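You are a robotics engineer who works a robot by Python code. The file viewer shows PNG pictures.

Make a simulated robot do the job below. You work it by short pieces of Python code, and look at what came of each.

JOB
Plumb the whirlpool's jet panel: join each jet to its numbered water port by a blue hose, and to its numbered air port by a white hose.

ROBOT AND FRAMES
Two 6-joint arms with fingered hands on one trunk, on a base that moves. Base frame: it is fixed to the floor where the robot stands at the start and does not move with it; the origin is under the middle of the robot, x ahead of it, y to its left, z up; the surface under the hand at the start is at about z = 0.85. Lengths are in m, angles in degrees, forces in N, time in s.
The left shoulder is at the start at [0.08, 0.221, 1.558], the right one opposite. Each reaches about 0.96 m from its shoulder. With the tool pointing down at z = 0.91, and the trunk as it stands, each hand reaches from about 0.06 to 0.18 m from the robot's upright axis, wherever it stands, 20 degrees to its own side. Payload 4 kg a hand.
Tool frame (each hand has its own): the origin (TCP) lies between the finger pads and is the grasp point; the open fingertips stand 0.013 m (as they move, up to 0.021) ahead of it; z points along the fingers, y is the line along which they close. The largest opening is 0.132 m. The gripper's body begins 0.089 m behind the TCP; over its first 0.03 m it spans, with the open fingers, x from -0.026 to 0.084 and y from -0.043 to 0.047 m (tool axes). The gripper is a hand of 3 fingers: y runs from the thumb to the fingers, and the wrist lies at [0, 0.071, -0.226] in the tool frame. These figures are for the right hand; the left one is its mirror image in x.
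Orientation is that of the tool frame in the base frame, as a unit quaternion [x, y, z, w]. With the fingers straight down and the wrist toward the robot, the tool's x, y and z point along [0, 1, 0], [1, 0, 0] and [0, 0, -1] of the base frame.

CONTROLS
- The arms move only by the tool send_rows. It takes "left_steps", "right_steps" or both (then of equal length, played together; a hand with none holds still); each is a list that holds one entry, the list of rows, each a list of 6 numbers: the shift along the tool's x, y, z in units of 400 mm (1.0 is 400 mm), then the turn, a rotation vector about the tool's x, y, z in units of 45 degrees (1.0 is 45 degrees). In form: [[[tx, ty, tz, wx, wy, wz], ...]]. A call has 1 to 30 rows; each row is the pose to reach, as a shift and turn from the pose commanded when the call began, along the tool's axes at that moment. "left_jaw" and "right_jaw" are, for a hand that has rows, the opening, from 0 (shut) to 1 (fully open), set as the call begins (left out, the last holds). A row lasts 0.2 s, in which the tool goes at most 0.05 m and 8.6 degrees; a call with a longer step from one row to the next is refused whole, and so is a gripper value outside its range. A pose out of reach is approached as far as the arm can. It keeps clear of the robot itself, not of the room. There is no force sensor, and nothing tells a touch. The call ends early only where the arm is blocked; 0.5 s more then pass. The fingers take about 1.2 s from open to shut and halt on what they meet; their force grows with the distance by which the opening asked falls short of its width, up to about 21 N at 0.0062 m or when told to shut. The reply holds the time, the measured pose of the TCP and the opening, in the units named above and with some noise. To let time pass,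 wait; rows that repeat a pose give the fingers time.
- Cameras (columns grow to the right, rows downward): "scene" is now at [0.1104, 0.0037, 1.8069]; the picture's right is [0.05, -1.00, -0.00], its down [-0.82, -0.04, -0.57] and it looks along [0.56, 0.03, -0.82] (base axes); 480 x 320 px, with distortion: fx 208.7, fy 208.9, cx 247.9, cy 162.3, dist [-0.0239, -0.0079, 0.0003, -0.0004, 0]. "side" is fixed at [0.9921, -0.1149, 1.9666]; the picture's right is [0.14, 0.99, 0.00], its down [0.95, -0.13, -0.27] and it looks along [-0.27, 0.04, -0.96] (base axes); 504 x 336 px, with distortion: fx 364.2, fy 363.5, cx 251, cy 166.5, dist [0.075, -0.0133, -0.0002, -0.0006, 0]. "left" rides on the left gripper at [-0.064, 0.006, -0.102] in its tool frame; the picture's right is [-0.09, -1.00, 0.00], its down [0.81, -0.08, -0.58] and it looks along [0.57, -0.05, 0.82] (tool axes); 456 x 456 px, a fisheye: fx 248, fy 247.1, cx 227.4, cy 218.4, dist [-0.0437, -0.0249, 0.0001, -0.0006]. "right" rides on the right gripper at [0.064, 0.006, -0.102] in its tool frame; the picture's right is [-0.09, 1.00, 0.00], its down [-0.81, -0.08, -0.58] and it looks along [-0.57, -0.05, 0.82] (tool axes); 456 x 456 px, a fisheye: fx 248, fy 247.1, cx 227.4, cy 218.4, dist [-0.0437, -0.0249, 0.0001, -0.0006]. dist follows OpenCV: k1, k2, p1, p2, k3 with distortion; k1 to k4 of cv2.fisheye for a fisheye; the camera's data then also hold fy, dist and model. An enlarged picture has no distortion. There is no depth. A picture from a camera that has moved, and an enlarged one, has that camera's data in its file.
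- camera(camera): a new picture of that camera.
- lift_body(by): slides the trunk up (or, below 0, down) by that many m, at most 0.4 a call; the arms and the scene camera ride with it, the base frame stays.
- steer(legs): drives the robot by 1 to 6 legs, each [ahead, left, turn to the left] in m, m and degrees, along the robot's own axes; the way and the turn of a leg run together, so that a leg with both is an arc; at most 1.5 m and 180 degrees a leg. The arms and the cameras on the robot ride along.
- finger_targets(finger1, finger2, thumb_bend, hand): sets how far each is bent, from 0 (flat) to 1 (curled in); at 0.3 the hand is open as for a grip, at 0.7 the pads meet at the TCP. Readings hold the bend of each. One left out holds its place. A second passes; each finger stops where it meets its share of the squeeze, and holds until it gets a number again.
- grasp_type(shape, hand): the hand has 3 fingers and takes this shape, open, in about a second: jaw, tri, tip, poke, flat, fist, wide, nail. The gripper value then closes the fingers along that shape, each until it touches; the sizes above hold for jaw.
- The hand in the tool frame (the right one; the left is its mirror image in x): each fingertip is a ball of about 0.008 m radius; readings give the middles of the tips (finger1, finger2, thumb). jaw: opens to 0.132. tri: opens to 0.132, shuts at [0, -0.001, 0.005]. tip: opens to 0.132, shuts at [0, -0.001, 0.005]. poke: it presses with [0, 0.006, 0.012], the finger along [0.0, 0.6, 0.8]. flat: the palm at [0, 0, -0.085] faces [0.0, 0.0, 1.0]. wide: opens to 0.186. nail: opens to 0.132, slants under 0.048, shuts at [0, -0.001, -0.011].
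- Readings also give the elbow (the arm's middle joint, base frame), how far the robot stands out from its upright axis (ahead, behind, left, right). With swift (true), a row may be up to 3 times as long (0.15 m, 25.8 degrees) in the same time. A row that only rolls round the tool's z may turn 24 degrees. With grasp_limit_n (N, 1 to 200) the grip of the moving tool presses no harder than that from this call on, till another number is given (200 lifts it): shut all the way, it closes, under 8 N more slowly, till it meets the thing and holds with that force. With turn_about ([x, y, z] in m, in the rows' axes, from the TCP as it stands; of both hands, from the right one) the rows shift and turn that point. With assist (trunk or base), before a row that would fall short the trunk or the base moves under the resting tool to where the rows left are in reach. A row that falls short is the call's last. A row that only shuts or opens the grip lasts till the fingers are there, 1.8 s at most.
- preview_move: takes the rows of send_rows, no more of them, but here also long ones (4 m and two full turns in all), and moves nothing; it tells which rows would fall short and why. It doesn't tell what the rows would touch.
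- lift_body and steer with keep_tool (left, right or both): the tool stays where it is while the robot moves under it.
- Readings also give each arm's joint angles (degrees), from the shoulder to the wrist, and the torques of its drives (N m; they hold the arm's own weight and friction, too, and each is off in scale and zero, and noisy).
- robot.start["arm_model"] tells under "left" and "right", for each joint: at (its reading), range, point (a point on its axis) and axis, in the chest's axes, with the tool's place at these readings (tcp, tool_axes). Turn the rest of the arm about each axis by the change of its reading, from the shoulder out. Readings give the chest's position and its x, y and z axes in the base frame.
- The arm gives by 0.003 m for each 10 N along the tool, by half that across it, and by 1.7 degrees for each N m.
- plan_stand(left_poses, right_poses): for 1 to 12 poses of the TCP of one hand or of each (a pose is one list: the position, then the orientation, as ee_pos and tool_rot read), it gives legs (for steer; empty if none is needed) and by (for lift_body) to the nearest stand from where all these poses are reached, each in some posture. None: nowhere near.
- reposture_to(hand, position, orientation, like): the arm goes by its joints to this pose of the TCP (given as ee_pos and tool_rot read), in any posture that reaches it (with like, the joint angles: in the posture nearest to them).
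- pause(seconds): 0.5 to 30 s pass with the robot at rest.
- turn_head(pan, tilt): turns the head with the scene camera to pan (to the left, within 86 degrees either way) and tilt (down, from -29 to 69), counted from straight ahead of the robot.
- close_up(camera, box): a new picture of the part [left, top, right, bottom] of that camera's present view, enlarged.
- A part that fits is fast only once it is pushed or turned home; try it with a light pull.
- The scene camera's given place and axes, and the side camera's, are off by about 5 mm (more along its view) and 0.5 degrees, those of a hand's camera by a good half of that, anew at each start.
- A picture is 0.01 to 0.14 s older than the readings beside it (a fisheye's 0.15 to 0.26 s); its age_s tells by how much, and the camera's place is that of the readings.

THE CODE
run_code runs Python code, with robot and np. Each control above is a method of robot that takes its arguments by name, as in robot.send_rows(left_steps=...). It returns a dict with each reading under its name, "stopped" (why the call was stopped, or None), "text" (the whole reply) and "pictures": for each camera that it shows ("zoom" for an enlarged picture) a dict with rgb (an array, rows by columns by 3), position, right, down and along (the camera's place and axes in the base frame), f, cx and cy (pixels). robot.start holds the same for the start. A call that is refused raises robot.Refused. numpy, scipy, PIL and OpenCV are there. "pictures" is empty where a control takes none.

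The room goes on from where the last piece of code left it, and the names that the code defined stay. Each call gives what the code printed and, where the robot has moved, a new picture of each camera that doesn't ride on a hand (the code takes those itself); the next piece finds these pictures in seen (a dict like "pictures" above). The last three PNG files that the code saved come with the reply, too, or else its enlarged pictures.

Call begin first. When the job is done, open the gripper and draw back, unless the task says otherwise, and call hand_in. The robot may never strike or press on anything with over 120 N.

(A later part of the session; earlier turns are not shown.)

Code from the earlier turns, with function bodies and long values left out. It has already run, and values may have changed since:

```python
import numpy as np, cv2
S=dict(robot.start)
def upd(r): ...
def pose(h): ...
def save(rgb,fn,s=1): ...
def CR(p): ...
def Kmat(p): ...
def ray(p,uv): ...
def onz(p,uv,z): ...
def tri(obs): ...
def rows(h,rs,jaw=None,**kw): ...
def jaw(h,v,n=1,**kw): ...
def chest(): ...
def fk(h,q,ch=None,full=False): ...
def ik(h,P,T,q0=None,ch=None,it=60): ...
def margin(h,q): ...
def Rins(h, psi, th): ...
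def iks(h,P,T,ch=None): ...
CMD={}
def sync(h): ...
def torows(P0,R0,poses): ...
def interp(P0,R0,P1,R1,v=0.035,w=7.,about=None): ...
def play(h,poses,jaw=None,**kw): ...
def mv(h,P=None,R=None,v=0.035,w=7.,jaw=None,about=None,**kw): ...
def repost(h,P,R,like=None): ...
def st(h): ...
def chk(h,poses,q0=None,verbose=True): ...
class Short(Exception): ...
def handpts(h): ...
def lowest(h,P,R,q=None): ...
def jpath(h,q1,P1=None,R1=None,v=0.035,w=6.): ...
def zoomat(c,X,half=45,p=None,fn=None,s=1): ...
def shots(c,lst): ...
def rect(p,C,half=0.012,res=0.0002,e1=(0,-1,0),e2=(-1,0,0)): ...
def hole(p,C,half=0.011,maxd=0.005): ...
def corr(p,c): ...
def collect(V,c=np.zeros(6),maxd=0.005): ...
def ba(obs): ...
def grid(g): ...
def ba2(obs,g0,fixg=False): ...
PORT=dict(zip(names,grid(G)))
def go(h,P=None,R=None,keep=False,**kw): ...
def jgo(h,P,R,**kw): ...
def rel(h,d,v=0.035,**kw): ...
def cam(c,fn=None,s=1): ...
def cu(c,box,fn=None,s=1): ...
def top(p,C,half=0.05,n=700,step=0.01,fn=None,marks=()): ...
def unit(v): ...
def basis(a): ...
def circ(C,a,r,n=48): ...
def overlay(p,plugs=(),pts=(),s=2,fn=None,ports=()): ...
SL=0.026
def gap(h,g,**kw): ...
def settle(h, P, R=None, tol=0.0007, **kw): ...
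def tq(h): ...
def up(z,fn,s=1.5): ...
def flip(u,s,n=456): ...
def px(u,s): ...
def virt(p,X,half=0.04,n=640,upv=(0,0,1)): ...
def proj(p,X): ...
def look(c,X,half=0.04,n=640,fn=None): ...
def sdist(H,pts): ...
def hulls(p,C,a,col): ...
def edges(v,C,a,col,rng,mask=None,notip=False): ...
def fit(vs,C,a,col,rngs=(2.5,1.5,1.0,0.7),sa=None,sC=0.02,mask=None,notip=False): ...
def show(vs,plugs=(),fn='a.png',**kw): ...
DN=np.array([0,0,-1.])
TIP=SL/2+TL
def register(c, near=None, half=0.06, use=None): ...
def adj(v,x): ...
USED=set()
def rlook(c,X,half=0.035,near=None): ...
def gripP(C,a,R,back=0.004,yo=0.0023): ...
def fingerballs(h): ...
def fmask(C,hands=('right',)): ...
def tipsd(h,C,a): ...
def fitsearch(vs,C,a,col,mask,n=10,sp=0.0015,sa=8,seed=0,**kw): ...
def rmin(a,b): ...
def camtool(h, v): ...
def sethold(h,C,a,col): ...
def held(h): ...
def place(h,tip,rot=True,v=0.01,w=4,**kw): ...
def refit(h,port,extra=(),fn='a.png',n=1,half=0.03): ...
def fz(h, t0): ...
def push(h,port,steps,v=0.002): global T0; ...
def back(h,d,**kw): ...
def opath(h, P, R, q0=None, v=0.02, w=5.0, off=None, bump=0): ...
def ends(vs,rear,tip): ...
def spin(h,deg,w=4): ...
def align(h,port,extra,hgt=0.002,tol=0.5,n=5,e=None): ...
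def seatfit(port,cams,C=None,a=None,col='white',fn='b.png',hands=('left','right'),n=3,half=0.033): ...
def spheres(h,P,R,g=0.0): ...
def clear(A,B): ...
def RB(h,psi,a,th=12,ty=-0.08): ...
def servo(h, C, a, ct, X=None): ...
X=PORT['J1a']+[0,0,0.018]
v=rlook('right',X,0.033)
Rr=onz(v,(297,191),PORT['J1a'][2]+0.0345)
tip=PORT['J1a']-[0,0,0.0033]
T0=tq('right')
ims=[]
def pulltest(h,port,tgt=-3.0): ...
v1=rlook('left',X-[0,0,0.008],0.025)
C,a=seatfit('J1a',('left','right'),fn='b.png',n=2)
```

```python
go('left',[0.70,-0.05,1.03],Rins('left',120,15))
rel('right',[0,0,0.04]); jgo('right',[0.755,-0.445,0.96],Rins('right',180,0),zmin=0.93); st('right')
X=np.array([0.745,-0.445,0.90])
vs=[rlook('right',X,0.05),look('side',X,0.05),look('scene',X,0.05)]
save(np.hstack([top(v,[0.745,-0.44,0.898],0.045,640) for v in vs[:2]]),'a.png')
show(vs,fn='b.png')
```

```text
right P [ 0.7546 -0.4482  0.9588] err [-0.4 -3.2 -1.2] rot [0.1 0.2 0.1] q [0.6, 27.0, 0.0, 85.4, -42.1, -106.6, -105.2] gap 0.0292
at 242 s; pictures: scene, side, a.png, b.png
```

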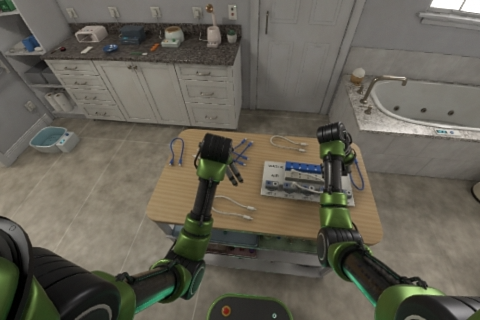

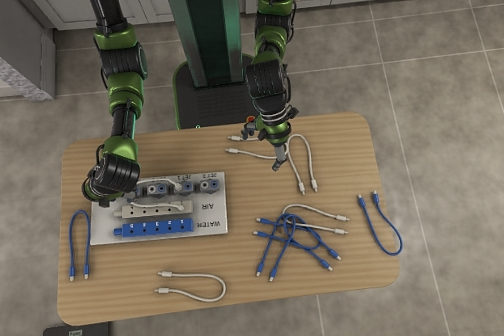

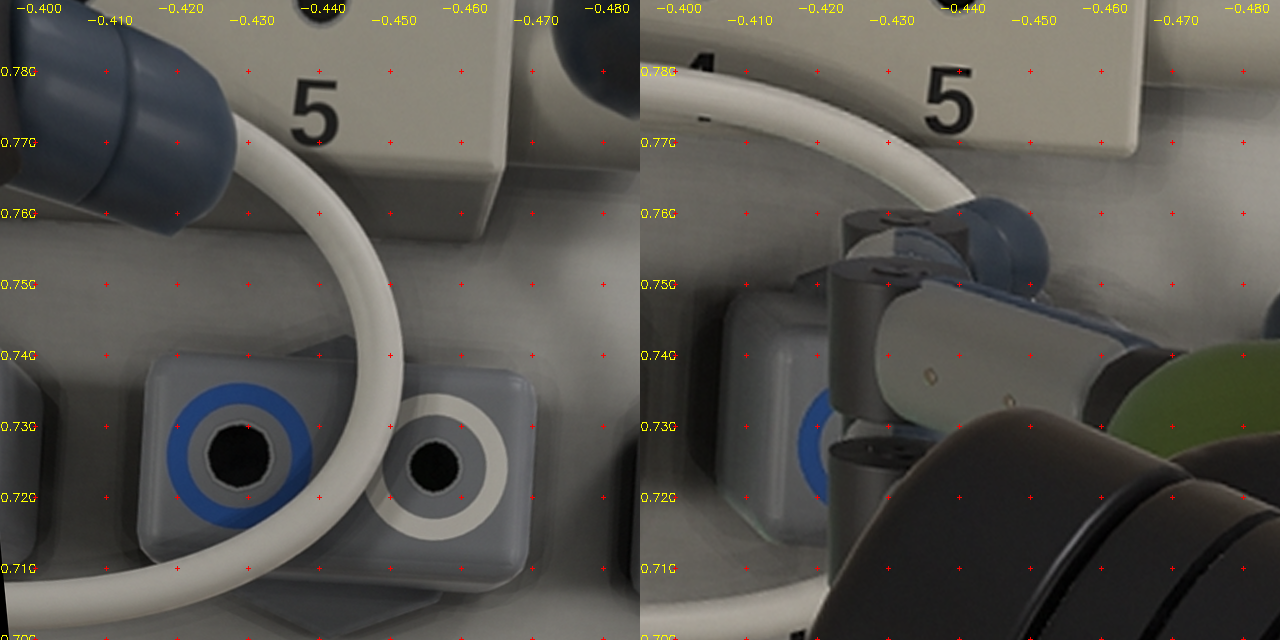

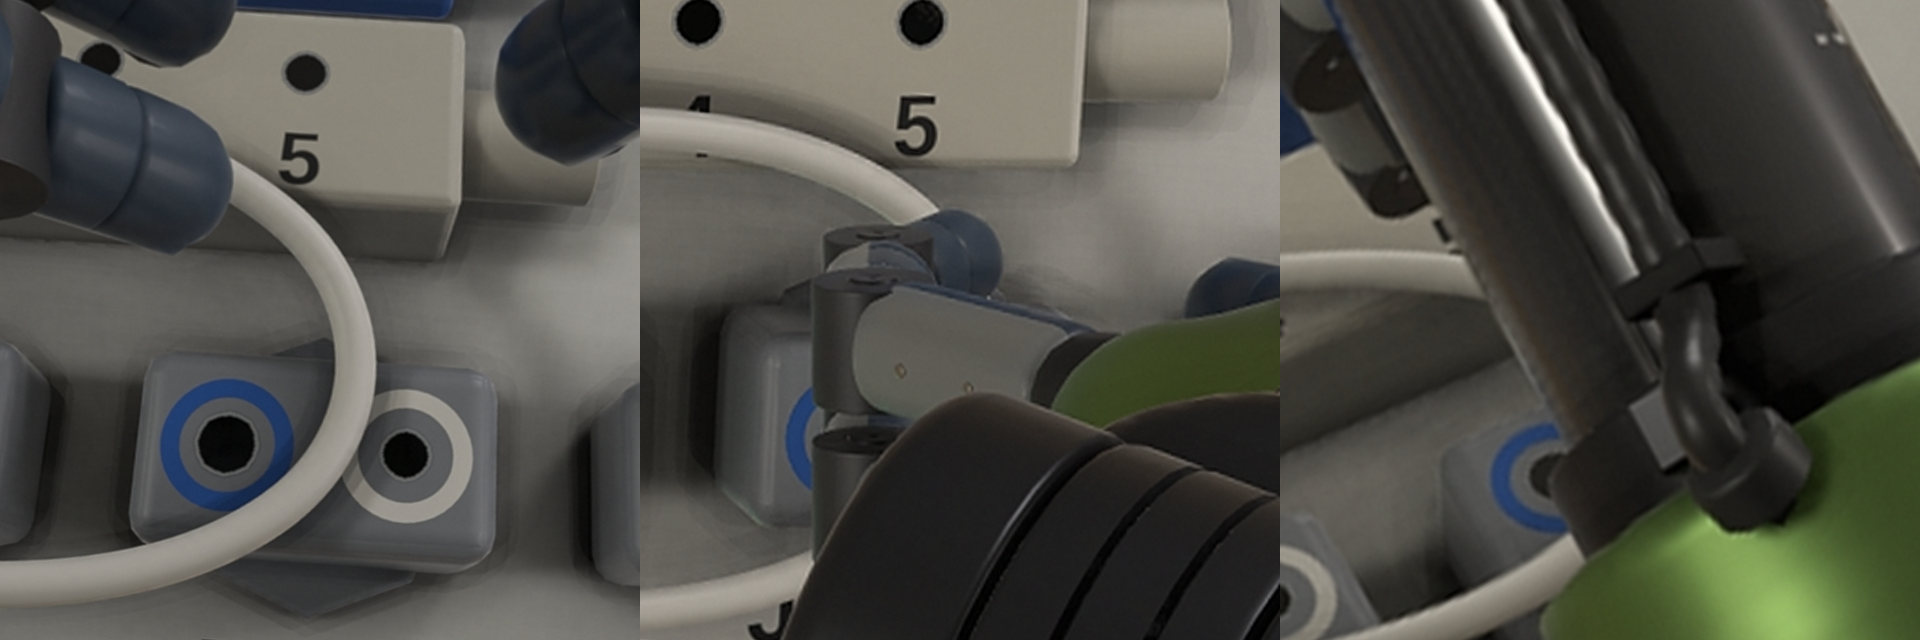

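```python
r=upd(robot.lift_body(by=0.12,keep_tool='both')); print(r['stopped'])
def pinch(h,X,psi,zs,g=0.022,F=4,th=0):
    R=Rins(h,psi,th); gap(h,g,grasp_limit_n=10); P=np.array([X[0],X[1],zs+0.0142])
    settle(h,P+[0,0,0.015],R); go(h,P,R,v=0.006); 
    e=P-pose(h)[0]
    if abs(e[2])>0.0006: rel(h,[0,0,e[2]],v=0.003)
    jaw(h,0,n=6,grasp_limit_n=F); print(pose(h)[0],S[h+'_finger_gap'],S[h+'_fingertips'])
pinch('right',[0.740,-0.4475],180,0.895)
v1=look('right',[0.74,-0.447,0.9],0.04)
rel('right',[0,0.003,0.02],v=0.007); v2=look('right',[0.74,-0.444,0.92],0.04); show([v1,v2])
```

```text
None
[ 0.7404 -0.4473  0.9083] 0.0 [[0.0126, 0.0138, 0.0047], [-0.0125, 0.0079, 0.0076], [-0.0005, -0.0084, 0.0044]]
at 254 s; pictures: scene, side, a.png
```

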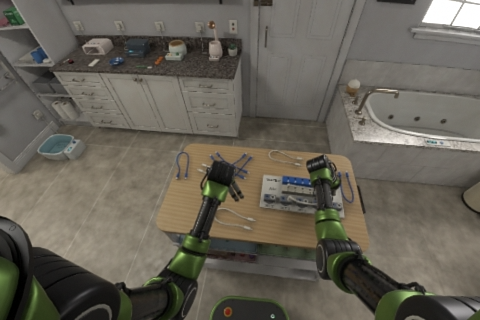

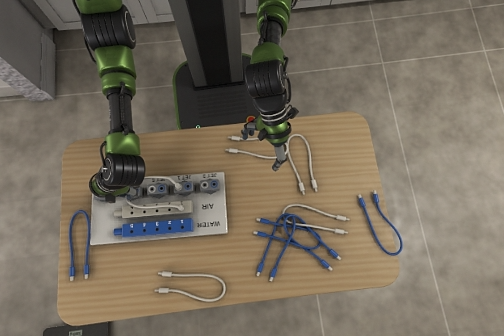

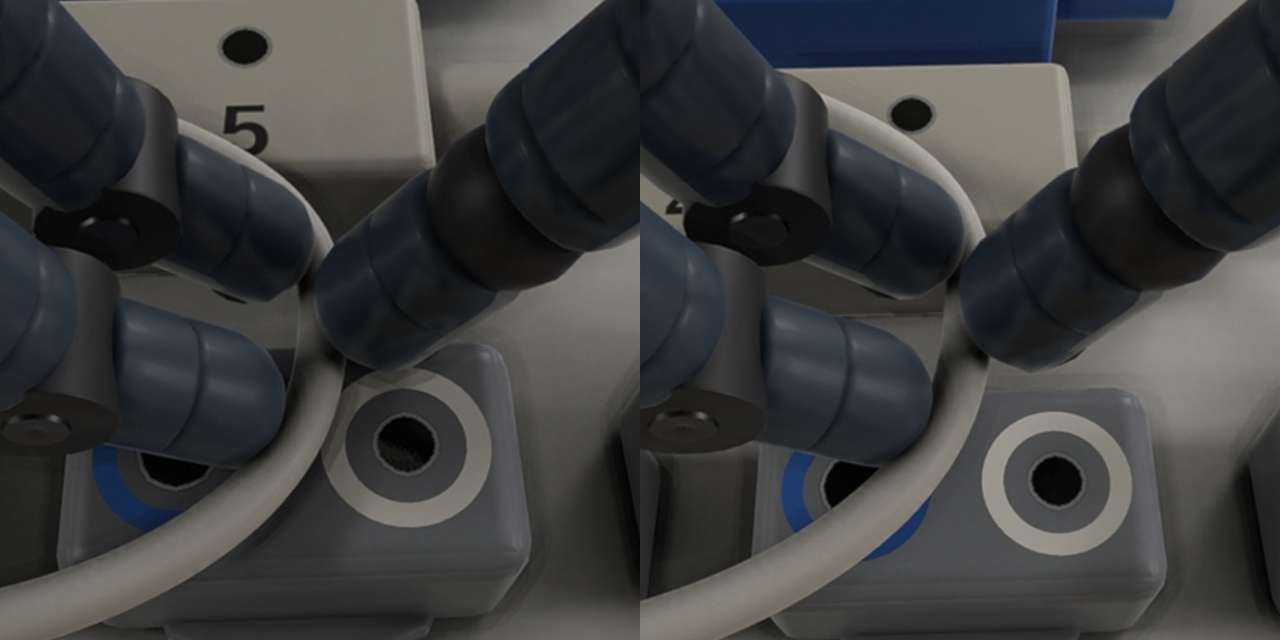

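```python
go('left',[0.68,0.13,1.04],Rins('left',150,15))
sync('right'); P0,R0=CMD['right']; ps=[]
for ang in np.arange(10,141,7):
    t=np.radians(ang); r=0.149
    ps.append((np.array([0.742+0.01*ang/140,-0.298-r*np.cos(t),0.921+0.009+r*np.sin(t)]),Rins('right',180+25*min(1,ang/60),0)))
ps=sum([interp(*a_,*b_,v=0.02,w=5) for a_,b_ in zip([(P0,R0)]+ps[:-1],ps)],[])
chk('right',ps); play('right',ps); st('right')
p=cam('right'); save(p['rgb'][::-1,::-1].copy(),'a.png',2); look('side',[0.76,-0.27,0.95],0.16,700,'b.png');
```

```text
chk True 19 20 [ -26.   30.    0.   72.  -41. -100.  -97.] 12
right P [ 0.7507 -0.191   1.0347] err [-1.0143 -0.1816  1.1959] rot [ 0.1 -0.1  0.1] q [-26.0, 29.0, 0.0, 74.8, -40.9, -101.0, -98.0] gap 0.0
at 261 s; pictures: scene, side, a.png, b.png
```

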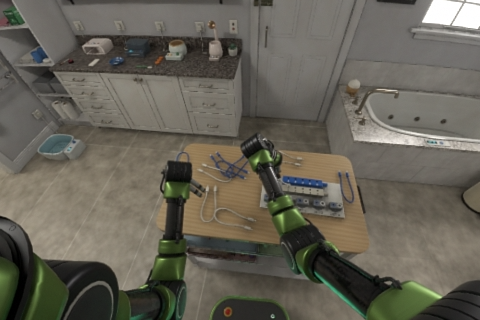

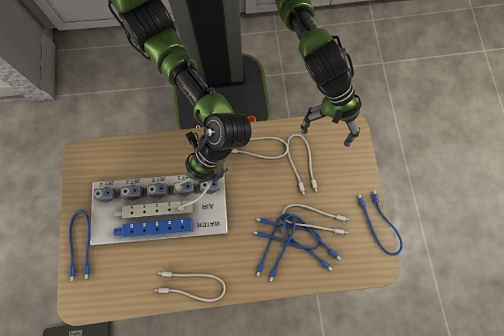

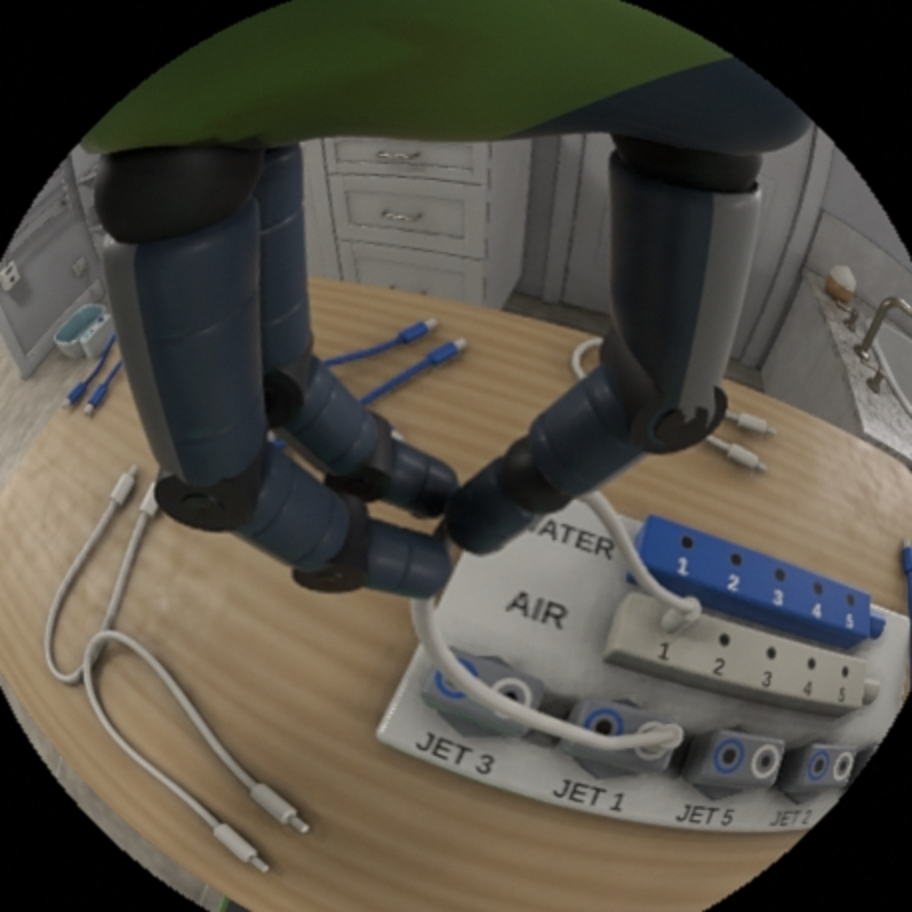

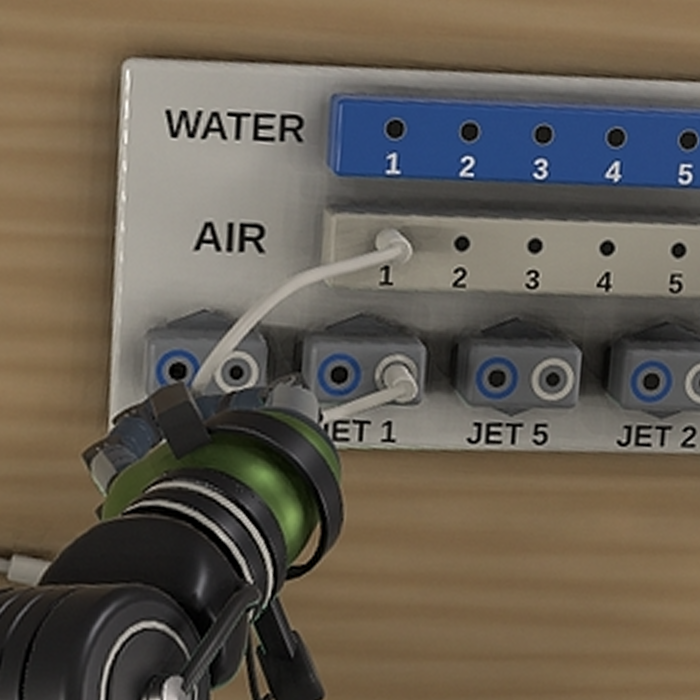

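```python
go('right',[0.70,-0.18,0.98],Rins('right',215,0),v=0.015)
go('right',[0.66,-0.195,0.925],Rins('right',225,0),v=0.012)
go('right',[0.655,-0.20,0.88],v=0.01)
gap('right',0.03,grasp_limit_n=8); rel('right',[0,0,0.07],v=0.015)
go('right',[0.64,-0.42,1.02],Rins('right',225,25))
look('side',[0.76,-0.27,0.9],0.16,900,'b.png');
```

```text
at 272 s; pictures: scene, side, b.png
```

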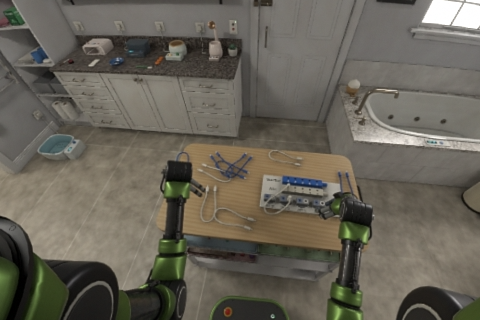

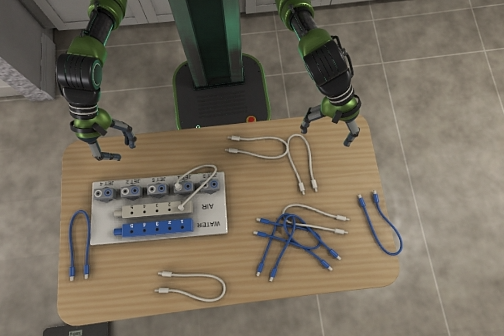

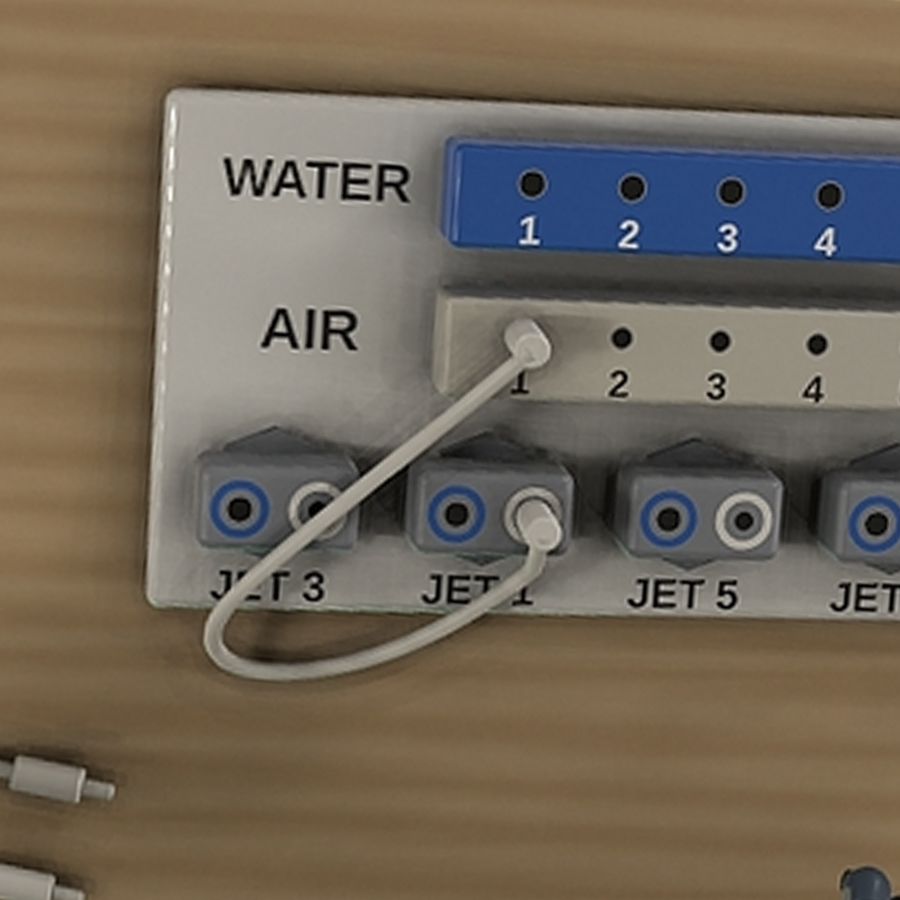

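```python
jgo('left',[0.735,-0.215,0.97],Rins('left',135,0),zmin=0.93); st('left')
X=np.array([0.73,-0.22,0.898]); v=rlook('left',X,0.06)
top(v,X,0.05,800,fn='a.png');
```

```text
left P [ 0.7331 -0.2143  0.9713] err [-1.9  0.7  1.3] rot [ 0.1 -0.3  0.2] q [-35.8, 31.2, 0.0, 60.3, -39.8, -85.0, -97.8] gap 0.1006
at 275 s; pictures: scene, side, a.png
```

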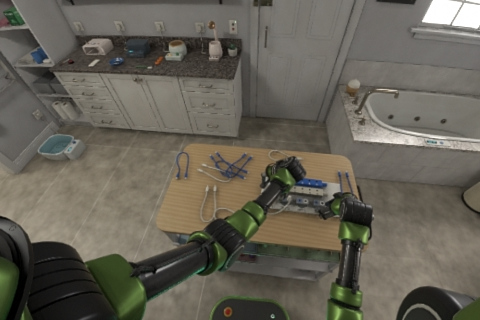

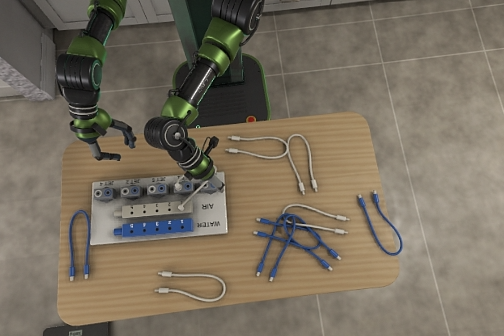

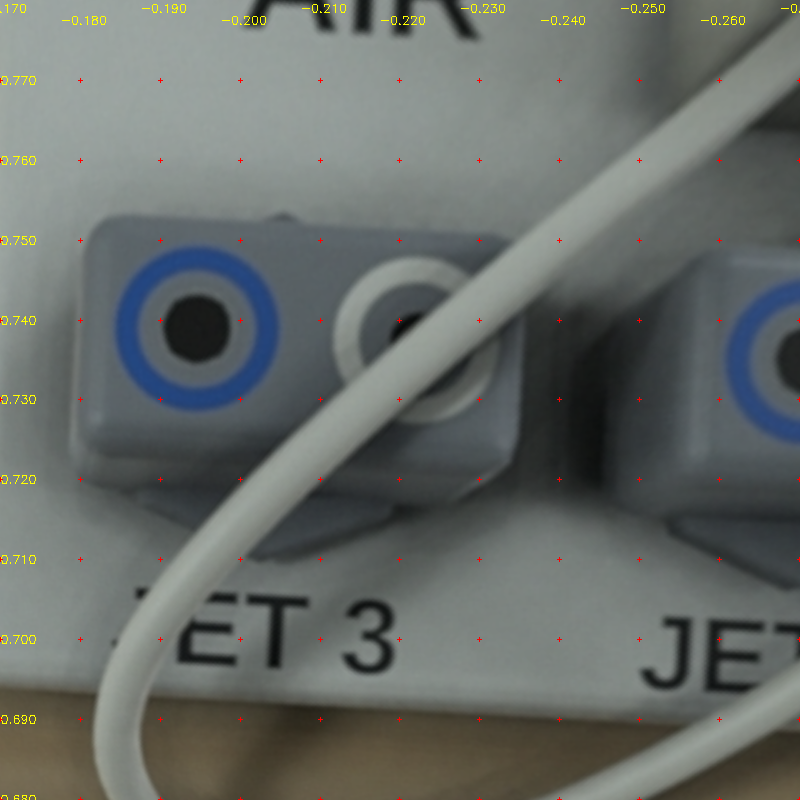

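```python
pinch('left',[0.714,-0.199],139,0.895)
v1=look('left',[0.714,-0.2,0.9],0.05)
rel('left',[0,0,0.006],v=0.006)
go('left',[0.69,-0.243,0.912],Rins('left',170,0),v=0.01); go('left',[0.683,-0.247,0.888],v=0.008)
v2=look('left',[0.72,-0.245,0.89],0.07)
gap('left',0.024,grasp_limit_n=8); rel('left',[0,0,0.07],v=0.015)
go('left',[0.68,-0.05,1.0],Rins('left',150,10))
v3=look('side',[0.75,-0.27,0.9],0.12); show([v1,v2,v3])
```

```text
[ 0.7153 -0.1981  0.9087] 0.0001 [[-0.012, 0.0038, 0.0045], [0.0124, 0.0051, 0.0066], [0.0, -0.0045, 0.0049]]
Traceback (most recent call last):
  File "code66", line 4, in <module>
    go('left',[0.69,-0.243,0.912],Rins('left',170,0),v=0.01); go('left',[0.683,-0.247,0.888],v=0.008)
                                                              ~~^^^^^^^^^^^^^^^^^^^^^^^^^^^^^^^^^^^^^
  File "code17", line 5, in go
    return _go(h,P,R,**kw)
  File "code10", line 7, in go
    if not ok: raise Short('model says unreachable %s'%q.round())
               ^^^^^^^^^^^^^^^^^^^^^^^^^^^^^^^^^^^^^^^^^^^^^^^^^^
Short: model says unreachable [-40.  49.   0.  14. -34. -86. -50.]
at 286 s; pictures: scene, side, 753_zoom.png
```

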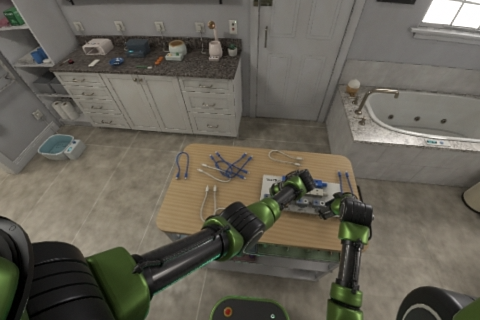

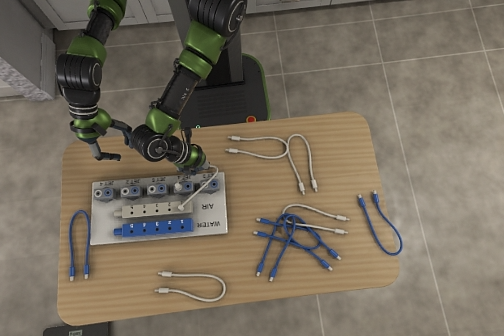

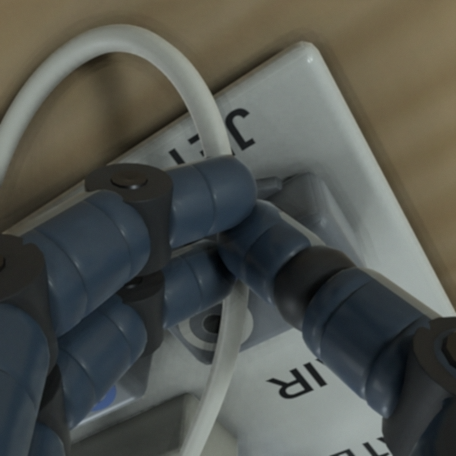

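```python
rel('left',[0,0,0.03])
r=upd(robot.lift_body(by=-0.06,keep_tool='both')); print(r['stopped'])
go('left',[0.692,-0.158,0.935],Rins('left',175,0),v=0.02); go('left',[0.692,-0.158,0.893],v=0.01); st('left')
v1=look('left',[0.70,-0.19,0.89],0.07)
go('left',[0.692,-0.20,0.890],v=0.006); v2=look('left',[0.71,-0.22,0.89],0.07)
show([v1,v2])
```

```text
None
left P [ 0.6905 -0.1547  0.8907] err [-1.5  3.3 -2.3] rot [ 0.1 -0.1  0.2] q [-32.4, 27.6, 0.0, 62.5, -36.9, -107.1, -68.3] gap 0.0001
at 297 s; pictures: scene, side, a.png
```

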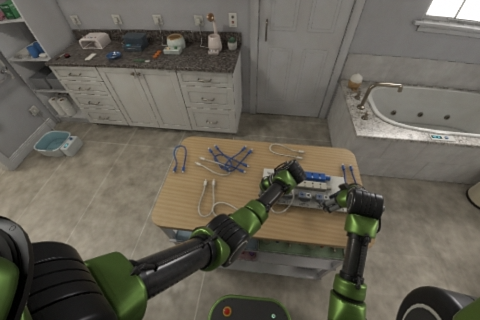

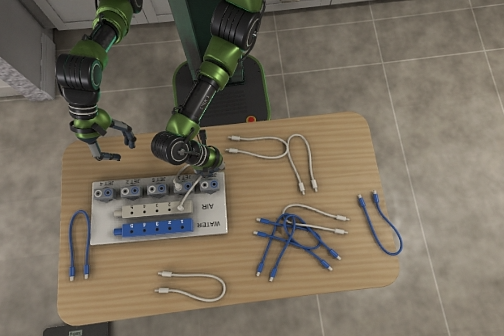

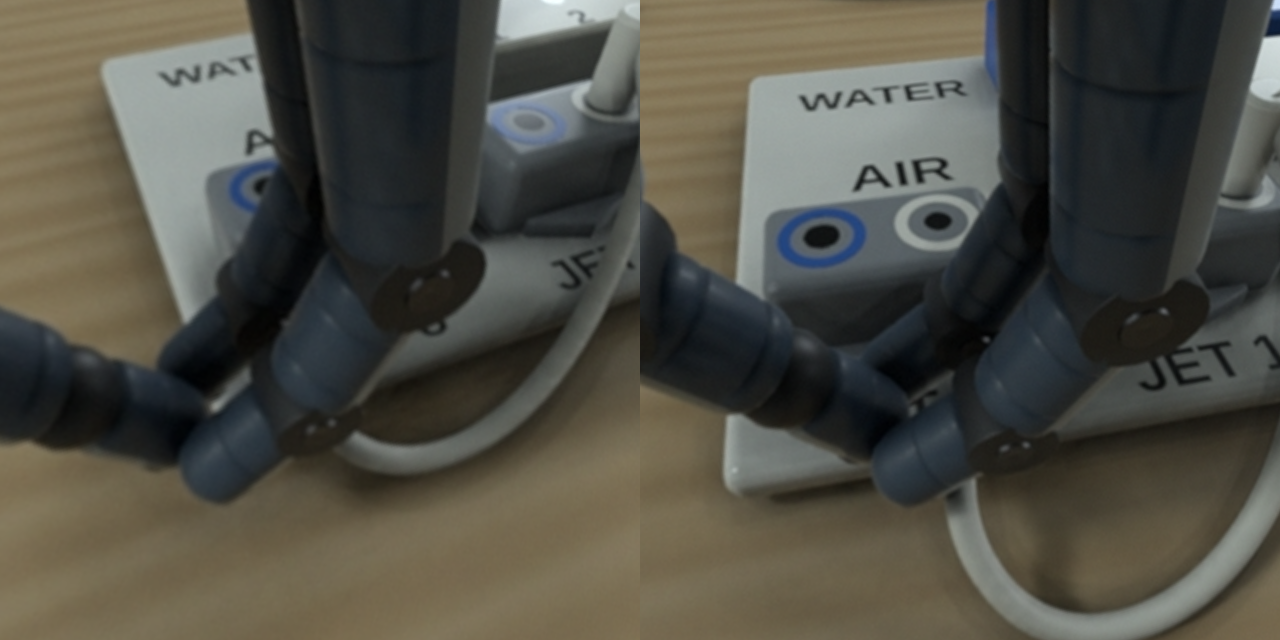

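```python
go('left',[0.692,-0.222,0.888],v=0.006); upd(robot.pause(seconds=1)); rel('left',[-0.003,0.01,0.02],v=0.008); rel('left',[0,0,0.05])
go('left',[0.68,-0.03,1.0],Rins('left',150,10))
look('side',[0.75,-0.27,0.9],0.13,800,'a.png');
```

```text
Traceback (most recent call last):
  File "code68", line 1, in <module>
    go('left',[0.692,-0.222,0.888],v=0.006); upd(robot.pause(seconds=1)); rel('left',[-0.003,0.01,0.02],v=0.008); rel('left',[0,0,0.05])
                                                                                                                  ~~~^^^^^^^^^^^^^^^^^^^
  File "code17", line 8, in rel
    def rel(h,d,v=0.035,**kw): return _go(h,CMD[h][0]+np.array(d,float),None,v,**kw)
                                      ~~~^^^^^^^^^^^^^^^^^^^^^^^^^^^^^^^^^^^^^^^^^^^
  File "code10", line 7, in go
    if not ok: raise Short('model says unreachable %s'%q.round())
               ^^^^^^^^^^^^^^^^^^^^^^^^^^^^^^^^^^^^^^^^^^^^^^^^^^
Short: model says unreachable [ -37.   34.    0.   63.  -37. -115.  -69.]
at 303 s; pictures: scene, side
```

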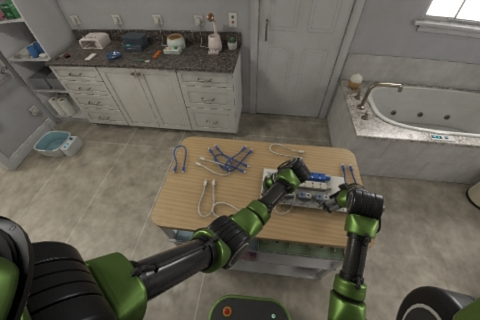

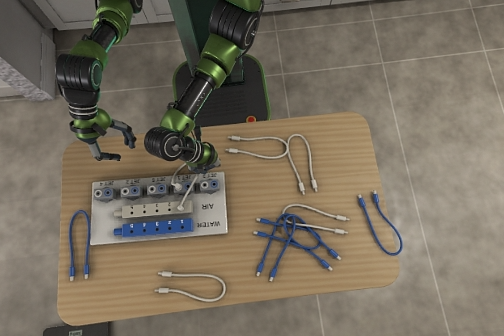

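```python
go('left',[0.68,-0.20,0.96],Rins('left',155,8),v=0.015)
go('left',[0.68,0.04,1.0],Rins('left',150,0))
look('side',[0.75,-0.27,0.9],0.13,800,'a.png'); p=cam('left')
top(p,[0.66,0.02,0.853],0.17,900,0.02,fn='b.png');
```

```text
at 310 s; pictures: scene, side, a.png, b.png
```

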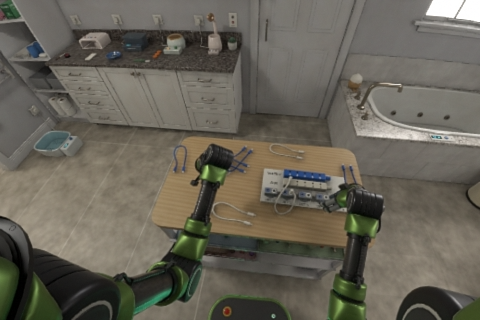

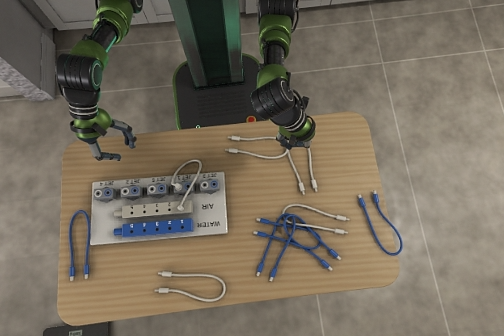

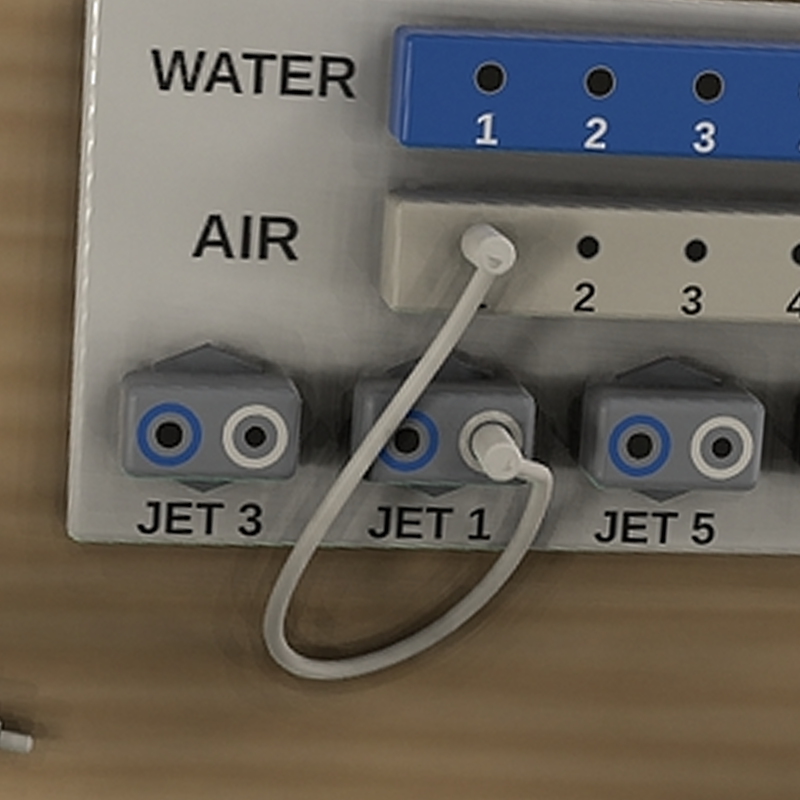

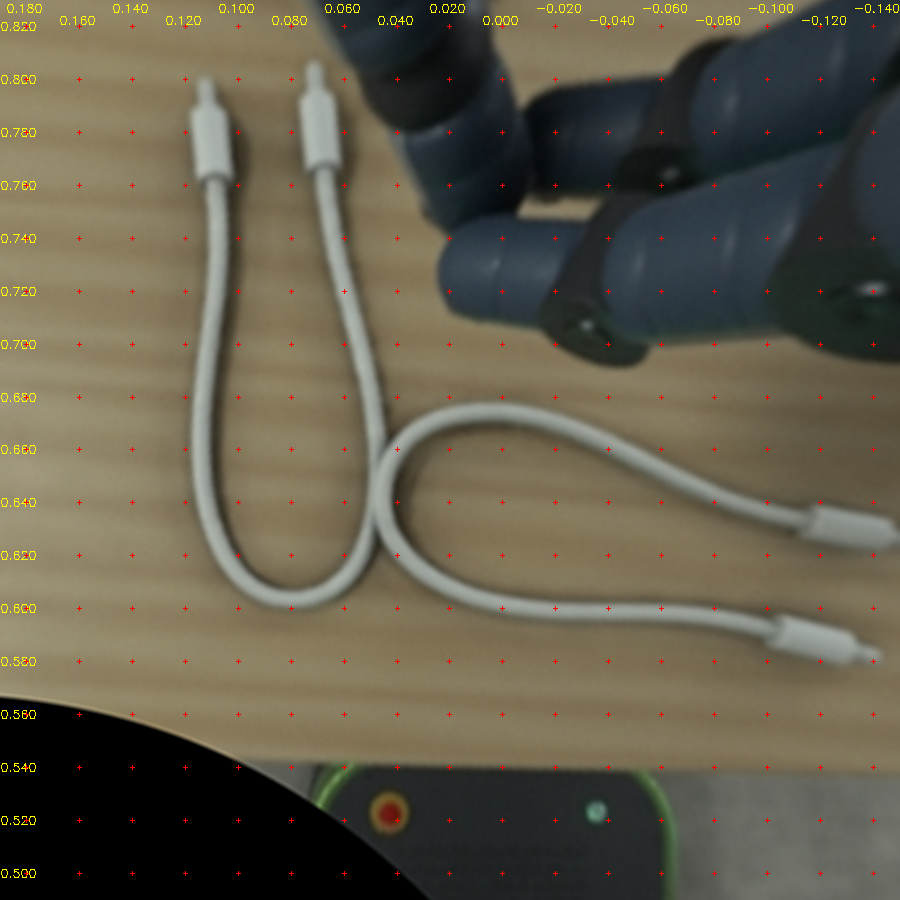

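```python
print(ik('left',np.array([0.604,0.075,0.865]),Rins('left',103,0)))
gap('left',0.024,grasp_limit_n=10)
go('left',[0.604,0.075,0.91],Rins('left',103,0)); st('left')
v=look('left',[0.604,0.078,0.853],0.05); top(v,[0.61,0.078,0.853],0.04,700,fn='a.png');
```

```text
(array([  -1.6705,   -9.364 ,    0.    ,  105.0862,  -11.0586,  -57.234 , -162.7075]), np.float64(1.3147489680910972e-06))
left P [0.6057 0.0718 0.9107] err [ 1.7 -3.2  0.7] rot [ 0.3 -0.1  0.1] q [-2.5, -9.3, 0.0, 112.8, -11.1, -64.9, -163.4] gap 0.024
at 315 s; pictures: scene, side, a.png
```

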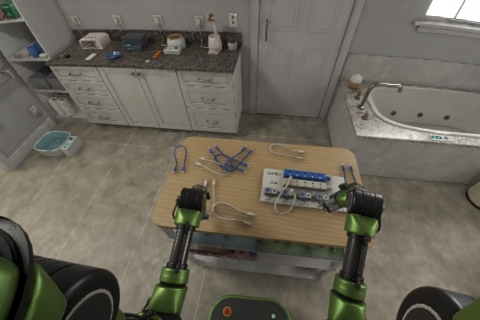

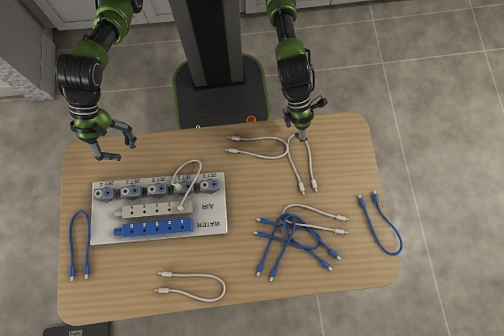

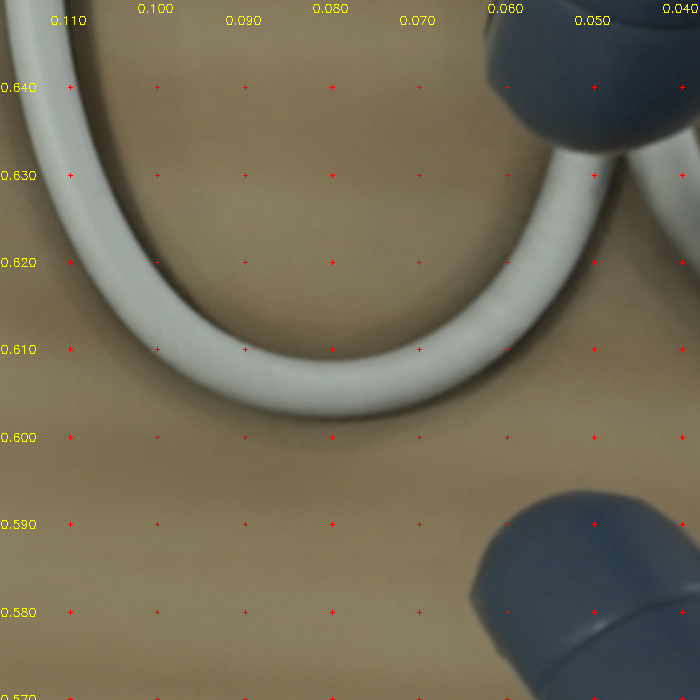

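```python
def pinch(h,X,psi,zs=0.85,g=0.022,F=6,th=0,R=None,fn='a.png'):
    R=Rins(h,psi,th) if R is None else R; gap(h,g,grasp_limit_n=10); P=np.array([X[0],X[1],zs+0.0138])
    settle(h,P+[0,0,0.012],R); go(h,P+[0,0,0.002],R,v=0.006)
    for i in range(2):
        e=P-pose(h)[0]; e[:2]*=0.7*(i==0)
        if i==0 or abs(e[2])>0.0005: rel(h,e,v=0.003)
    jaw(h,0,n=5,grasp_limit_n=10); print(pose(h)[0],S[h+'_finger_gap'],S[h+'_fingertips'])
    v1=look(h,P,0.04)
    rel(h,[0,0,0.02],v=0.005,jaw=0,grasp_limit_n=F); print(S[h+'_finger_gap'],S[h+'_fingertips'])
    v2=look(h,P+[0,0,0.02],0.04); show([v1,v2],fn=fn)
pinch('left',[0.6063,0.0745],102)
```

```text
[0.6079 0.0751 0.8661] 0.0002 [[-0.0114, 0.0031, 0.0053], [0.0116, 0.0042, 0.0065], [-0.0007, -0.0073, 0.0045]]
0.0002 [[-0.0122, 0.0034, 0.0075], [0.0118, 0.0038, 0.0067], [-0.0005, -0.0073, 0.0062]]
at 323 s; pictures: scene, side, a.png
```

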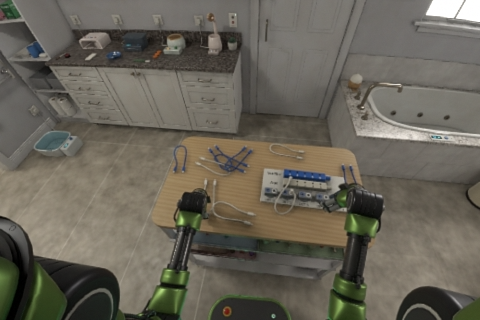

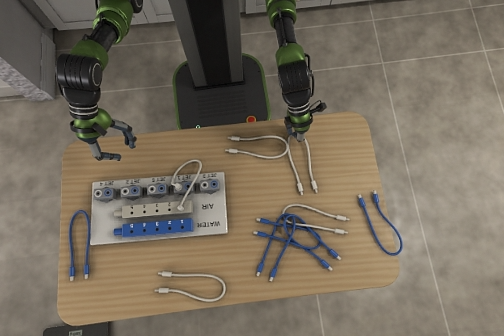

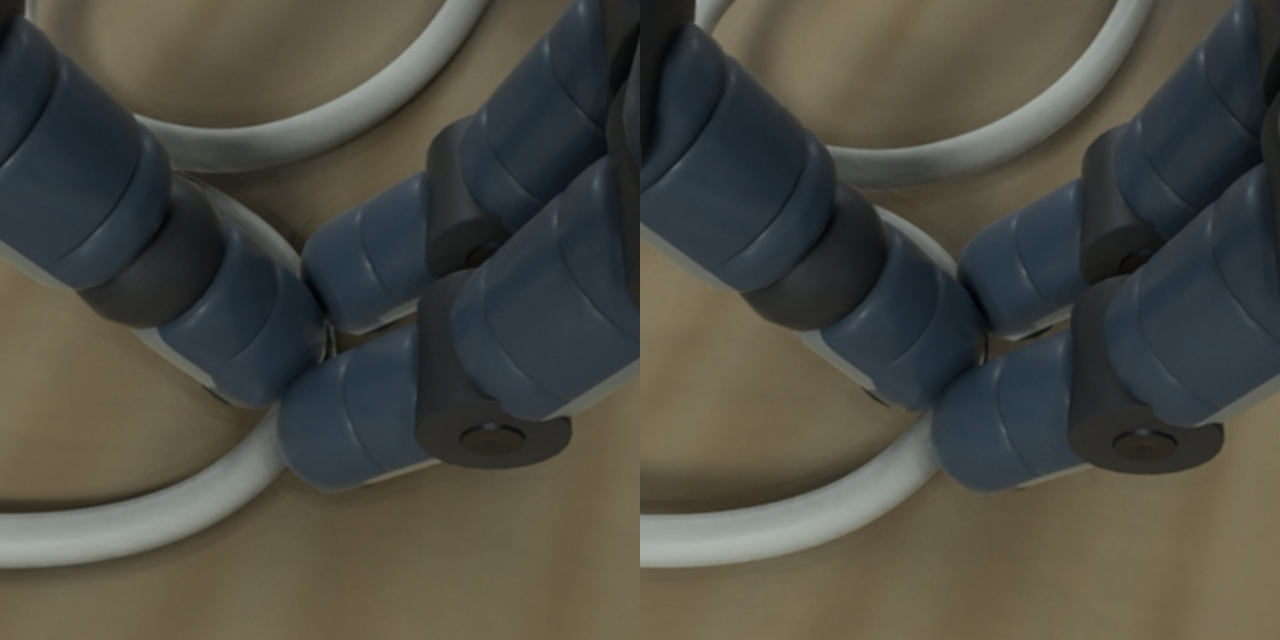

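```python
rel('left',[0,0,-0.019],v=0.006); gap('left',0.02,grasp_limit_n=10); rel('left',[0,0,0.02],v=0.01)
v=look('left',[0.604,0.078,0.853],0.05); top(v,[0.61,0.078,0.853],0.04,700,fn='b.png');
```

```text
at 327 s; pictures: scene, side, b.png
```

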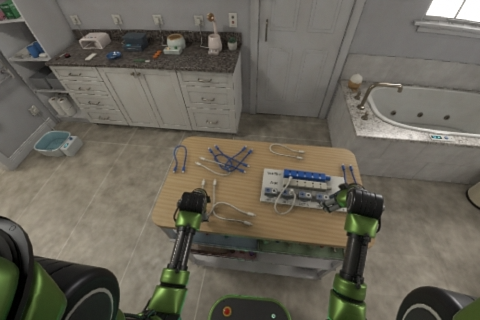

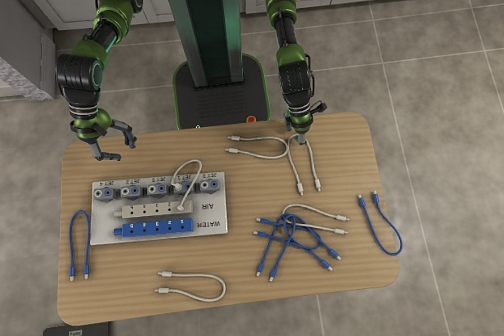

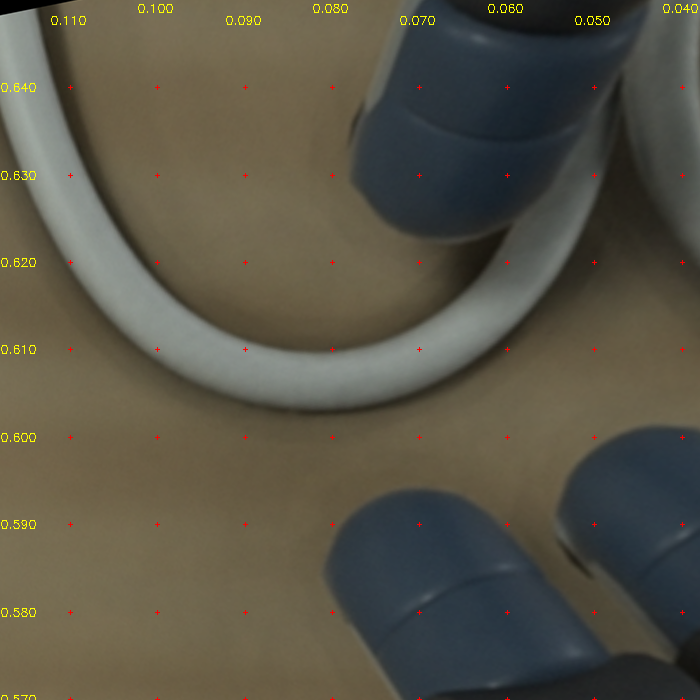

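```python
def pinch(h,X,psi,zs=0.85,g=0.014,F=5,th=0,R=None,fn='a.png',pre=0.0012):
    R=Rins(h,psi,th) if R is None else R; gap(h,g,grasp_limit_n=10); P=np.array([X[0],X[1],zs+0.0135])
    settle(h,P+[0,0,0.012],R); go(h,P+[0,0,0.003],R,v=0.005)
    e=P-pose(h)[0]; e[:2]*=0.7; rel(h,e-[0,0,pre],v=0.003)
    v0=look(h,P,0.035)
    jaw(h,0,n=10,grasp_limit_n=F); print(pose(h)[0],S[h+'_finger_gap'],S[h+'_fingertips'])
    v1=look(h,P,0.035)
    rel(h,[0,0,0.02],v=0.005); print(S[h+'_finger_gap'],S[h+'_fingertips'])
    v2=look(h,P+[0,0,0.02],0.035); show([v0,v1,v2],fn=fn)
pinch('left',[0.607,0.075],103)
```

```text
[0.6062 0.0738 0.8619] 0.0103 [[-0.0114, 0.0085, 0.0041], [0.0118, 0.0106, 0.0039], [0.0004, -0.0087, 0.002]]
0.0 [[-0.0119, 0.0051, 0.0057], [0.0119, 0.0052, 0.0035], [0.0, -0.0047, 0.0037]]
at 336 s; pictures: scene, side, a.png
```

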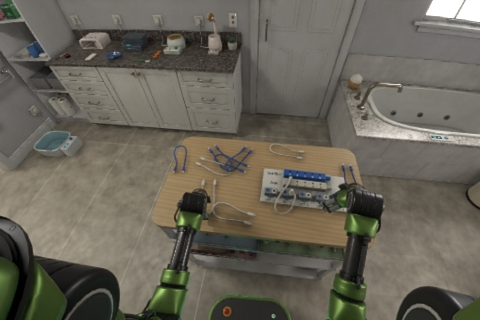

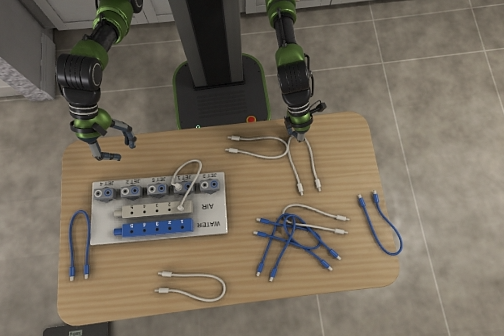

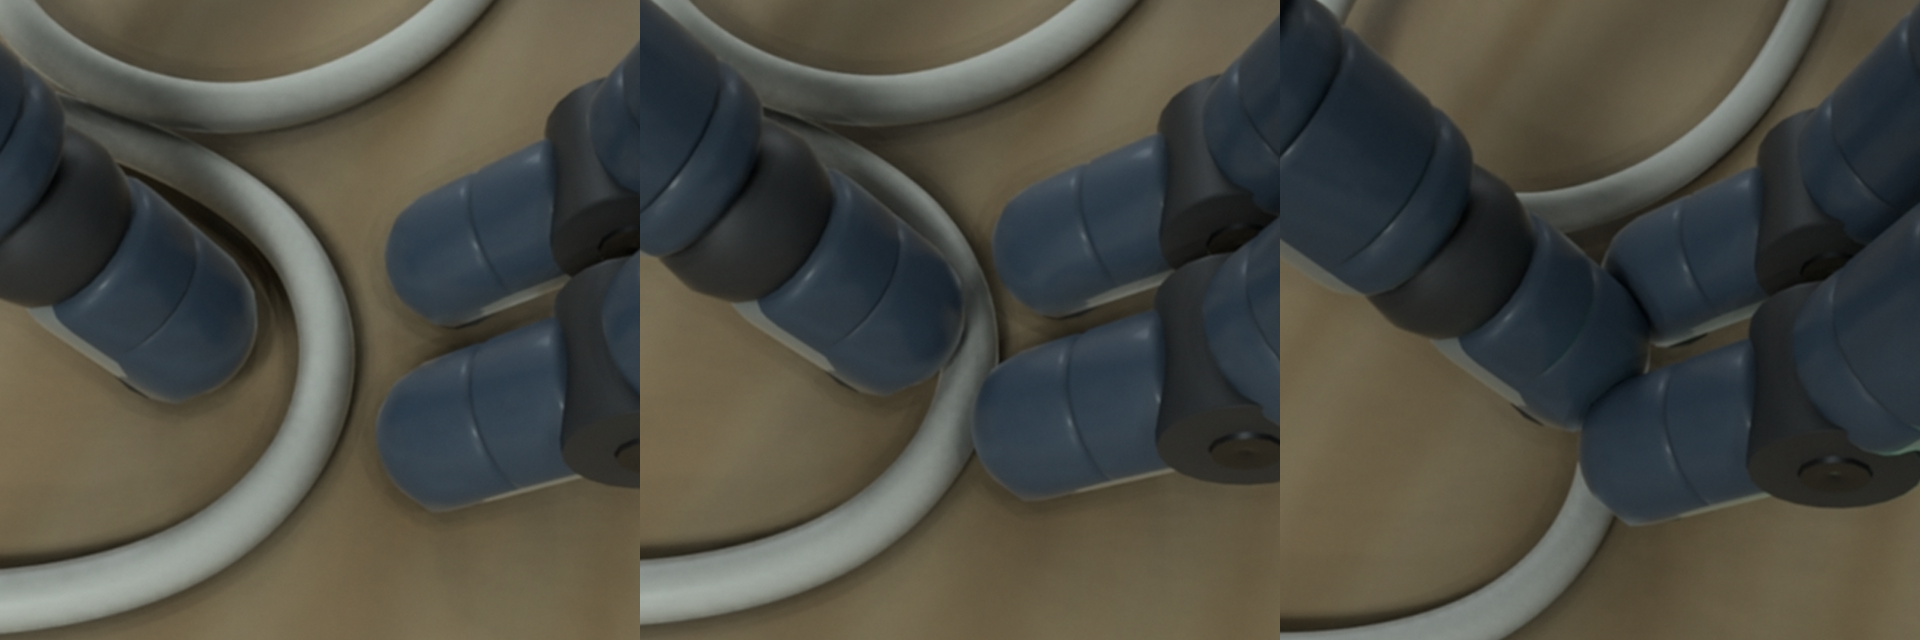

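```python
def pinch(h,X,psi,zs=0.85,g=0.014,F=4,th=0,R=None,fn='a.png',pre=0.0008):
    R=Rins(h,psi,th) if R is None else R; gap(h,g,grasp_limit_n=10); P=np.array([X[0],X[1],zs+0.0135])
    settle(h,P+[0,0,0.012],R); go(h,P+[0,0,0.003],R,v=0.005)
    e=P-pose(h)[0]; e[:2]*=0.7; rel(h,e-[0,0,pre],v=0.003)
    v0=look(h,P,0.035)
    jaw(h,0,n=4,grasp_limit_n=F); print(pose(h)[0],S[h+'_fingertips'])
    rel(h,[0,0,0.003],v=0.00015); print(pose(h)[0],S[h+'_fingertips'])
    v1=look(h,P,0.035)
    rel(h,[0,0,0.017],v=0.005); print(S[h+'_finger_gap'],S[h+'_fingertips'])
    v2=look(h,P+[0,0,0.02],0.035); show([v0,v1,v2],fn=fn)
pinch('left',[0.607,0.075],103)
```

```text
[0.6077 0.076  0.865 ] [[-0.0112, 0.0075, 0.0059], [0.0117, 0.0072, 0.0047], [-0.0001, -0.008, 0.0046]]
[0.6046 0.0765 0.8664] [[-0.0116, 0.0061, 0.0065], [0.0117, 0.0072, 0.0047], [-0.0001, -0.008, 0.0046]]
0.0 [[-0.0116, 0.0061, 0.0065], [0.0117, 0.0072, 0.0047], [-0.0001, -0.008, 0.0046]]
at 347 s; pictures: scene, side, a.png
```

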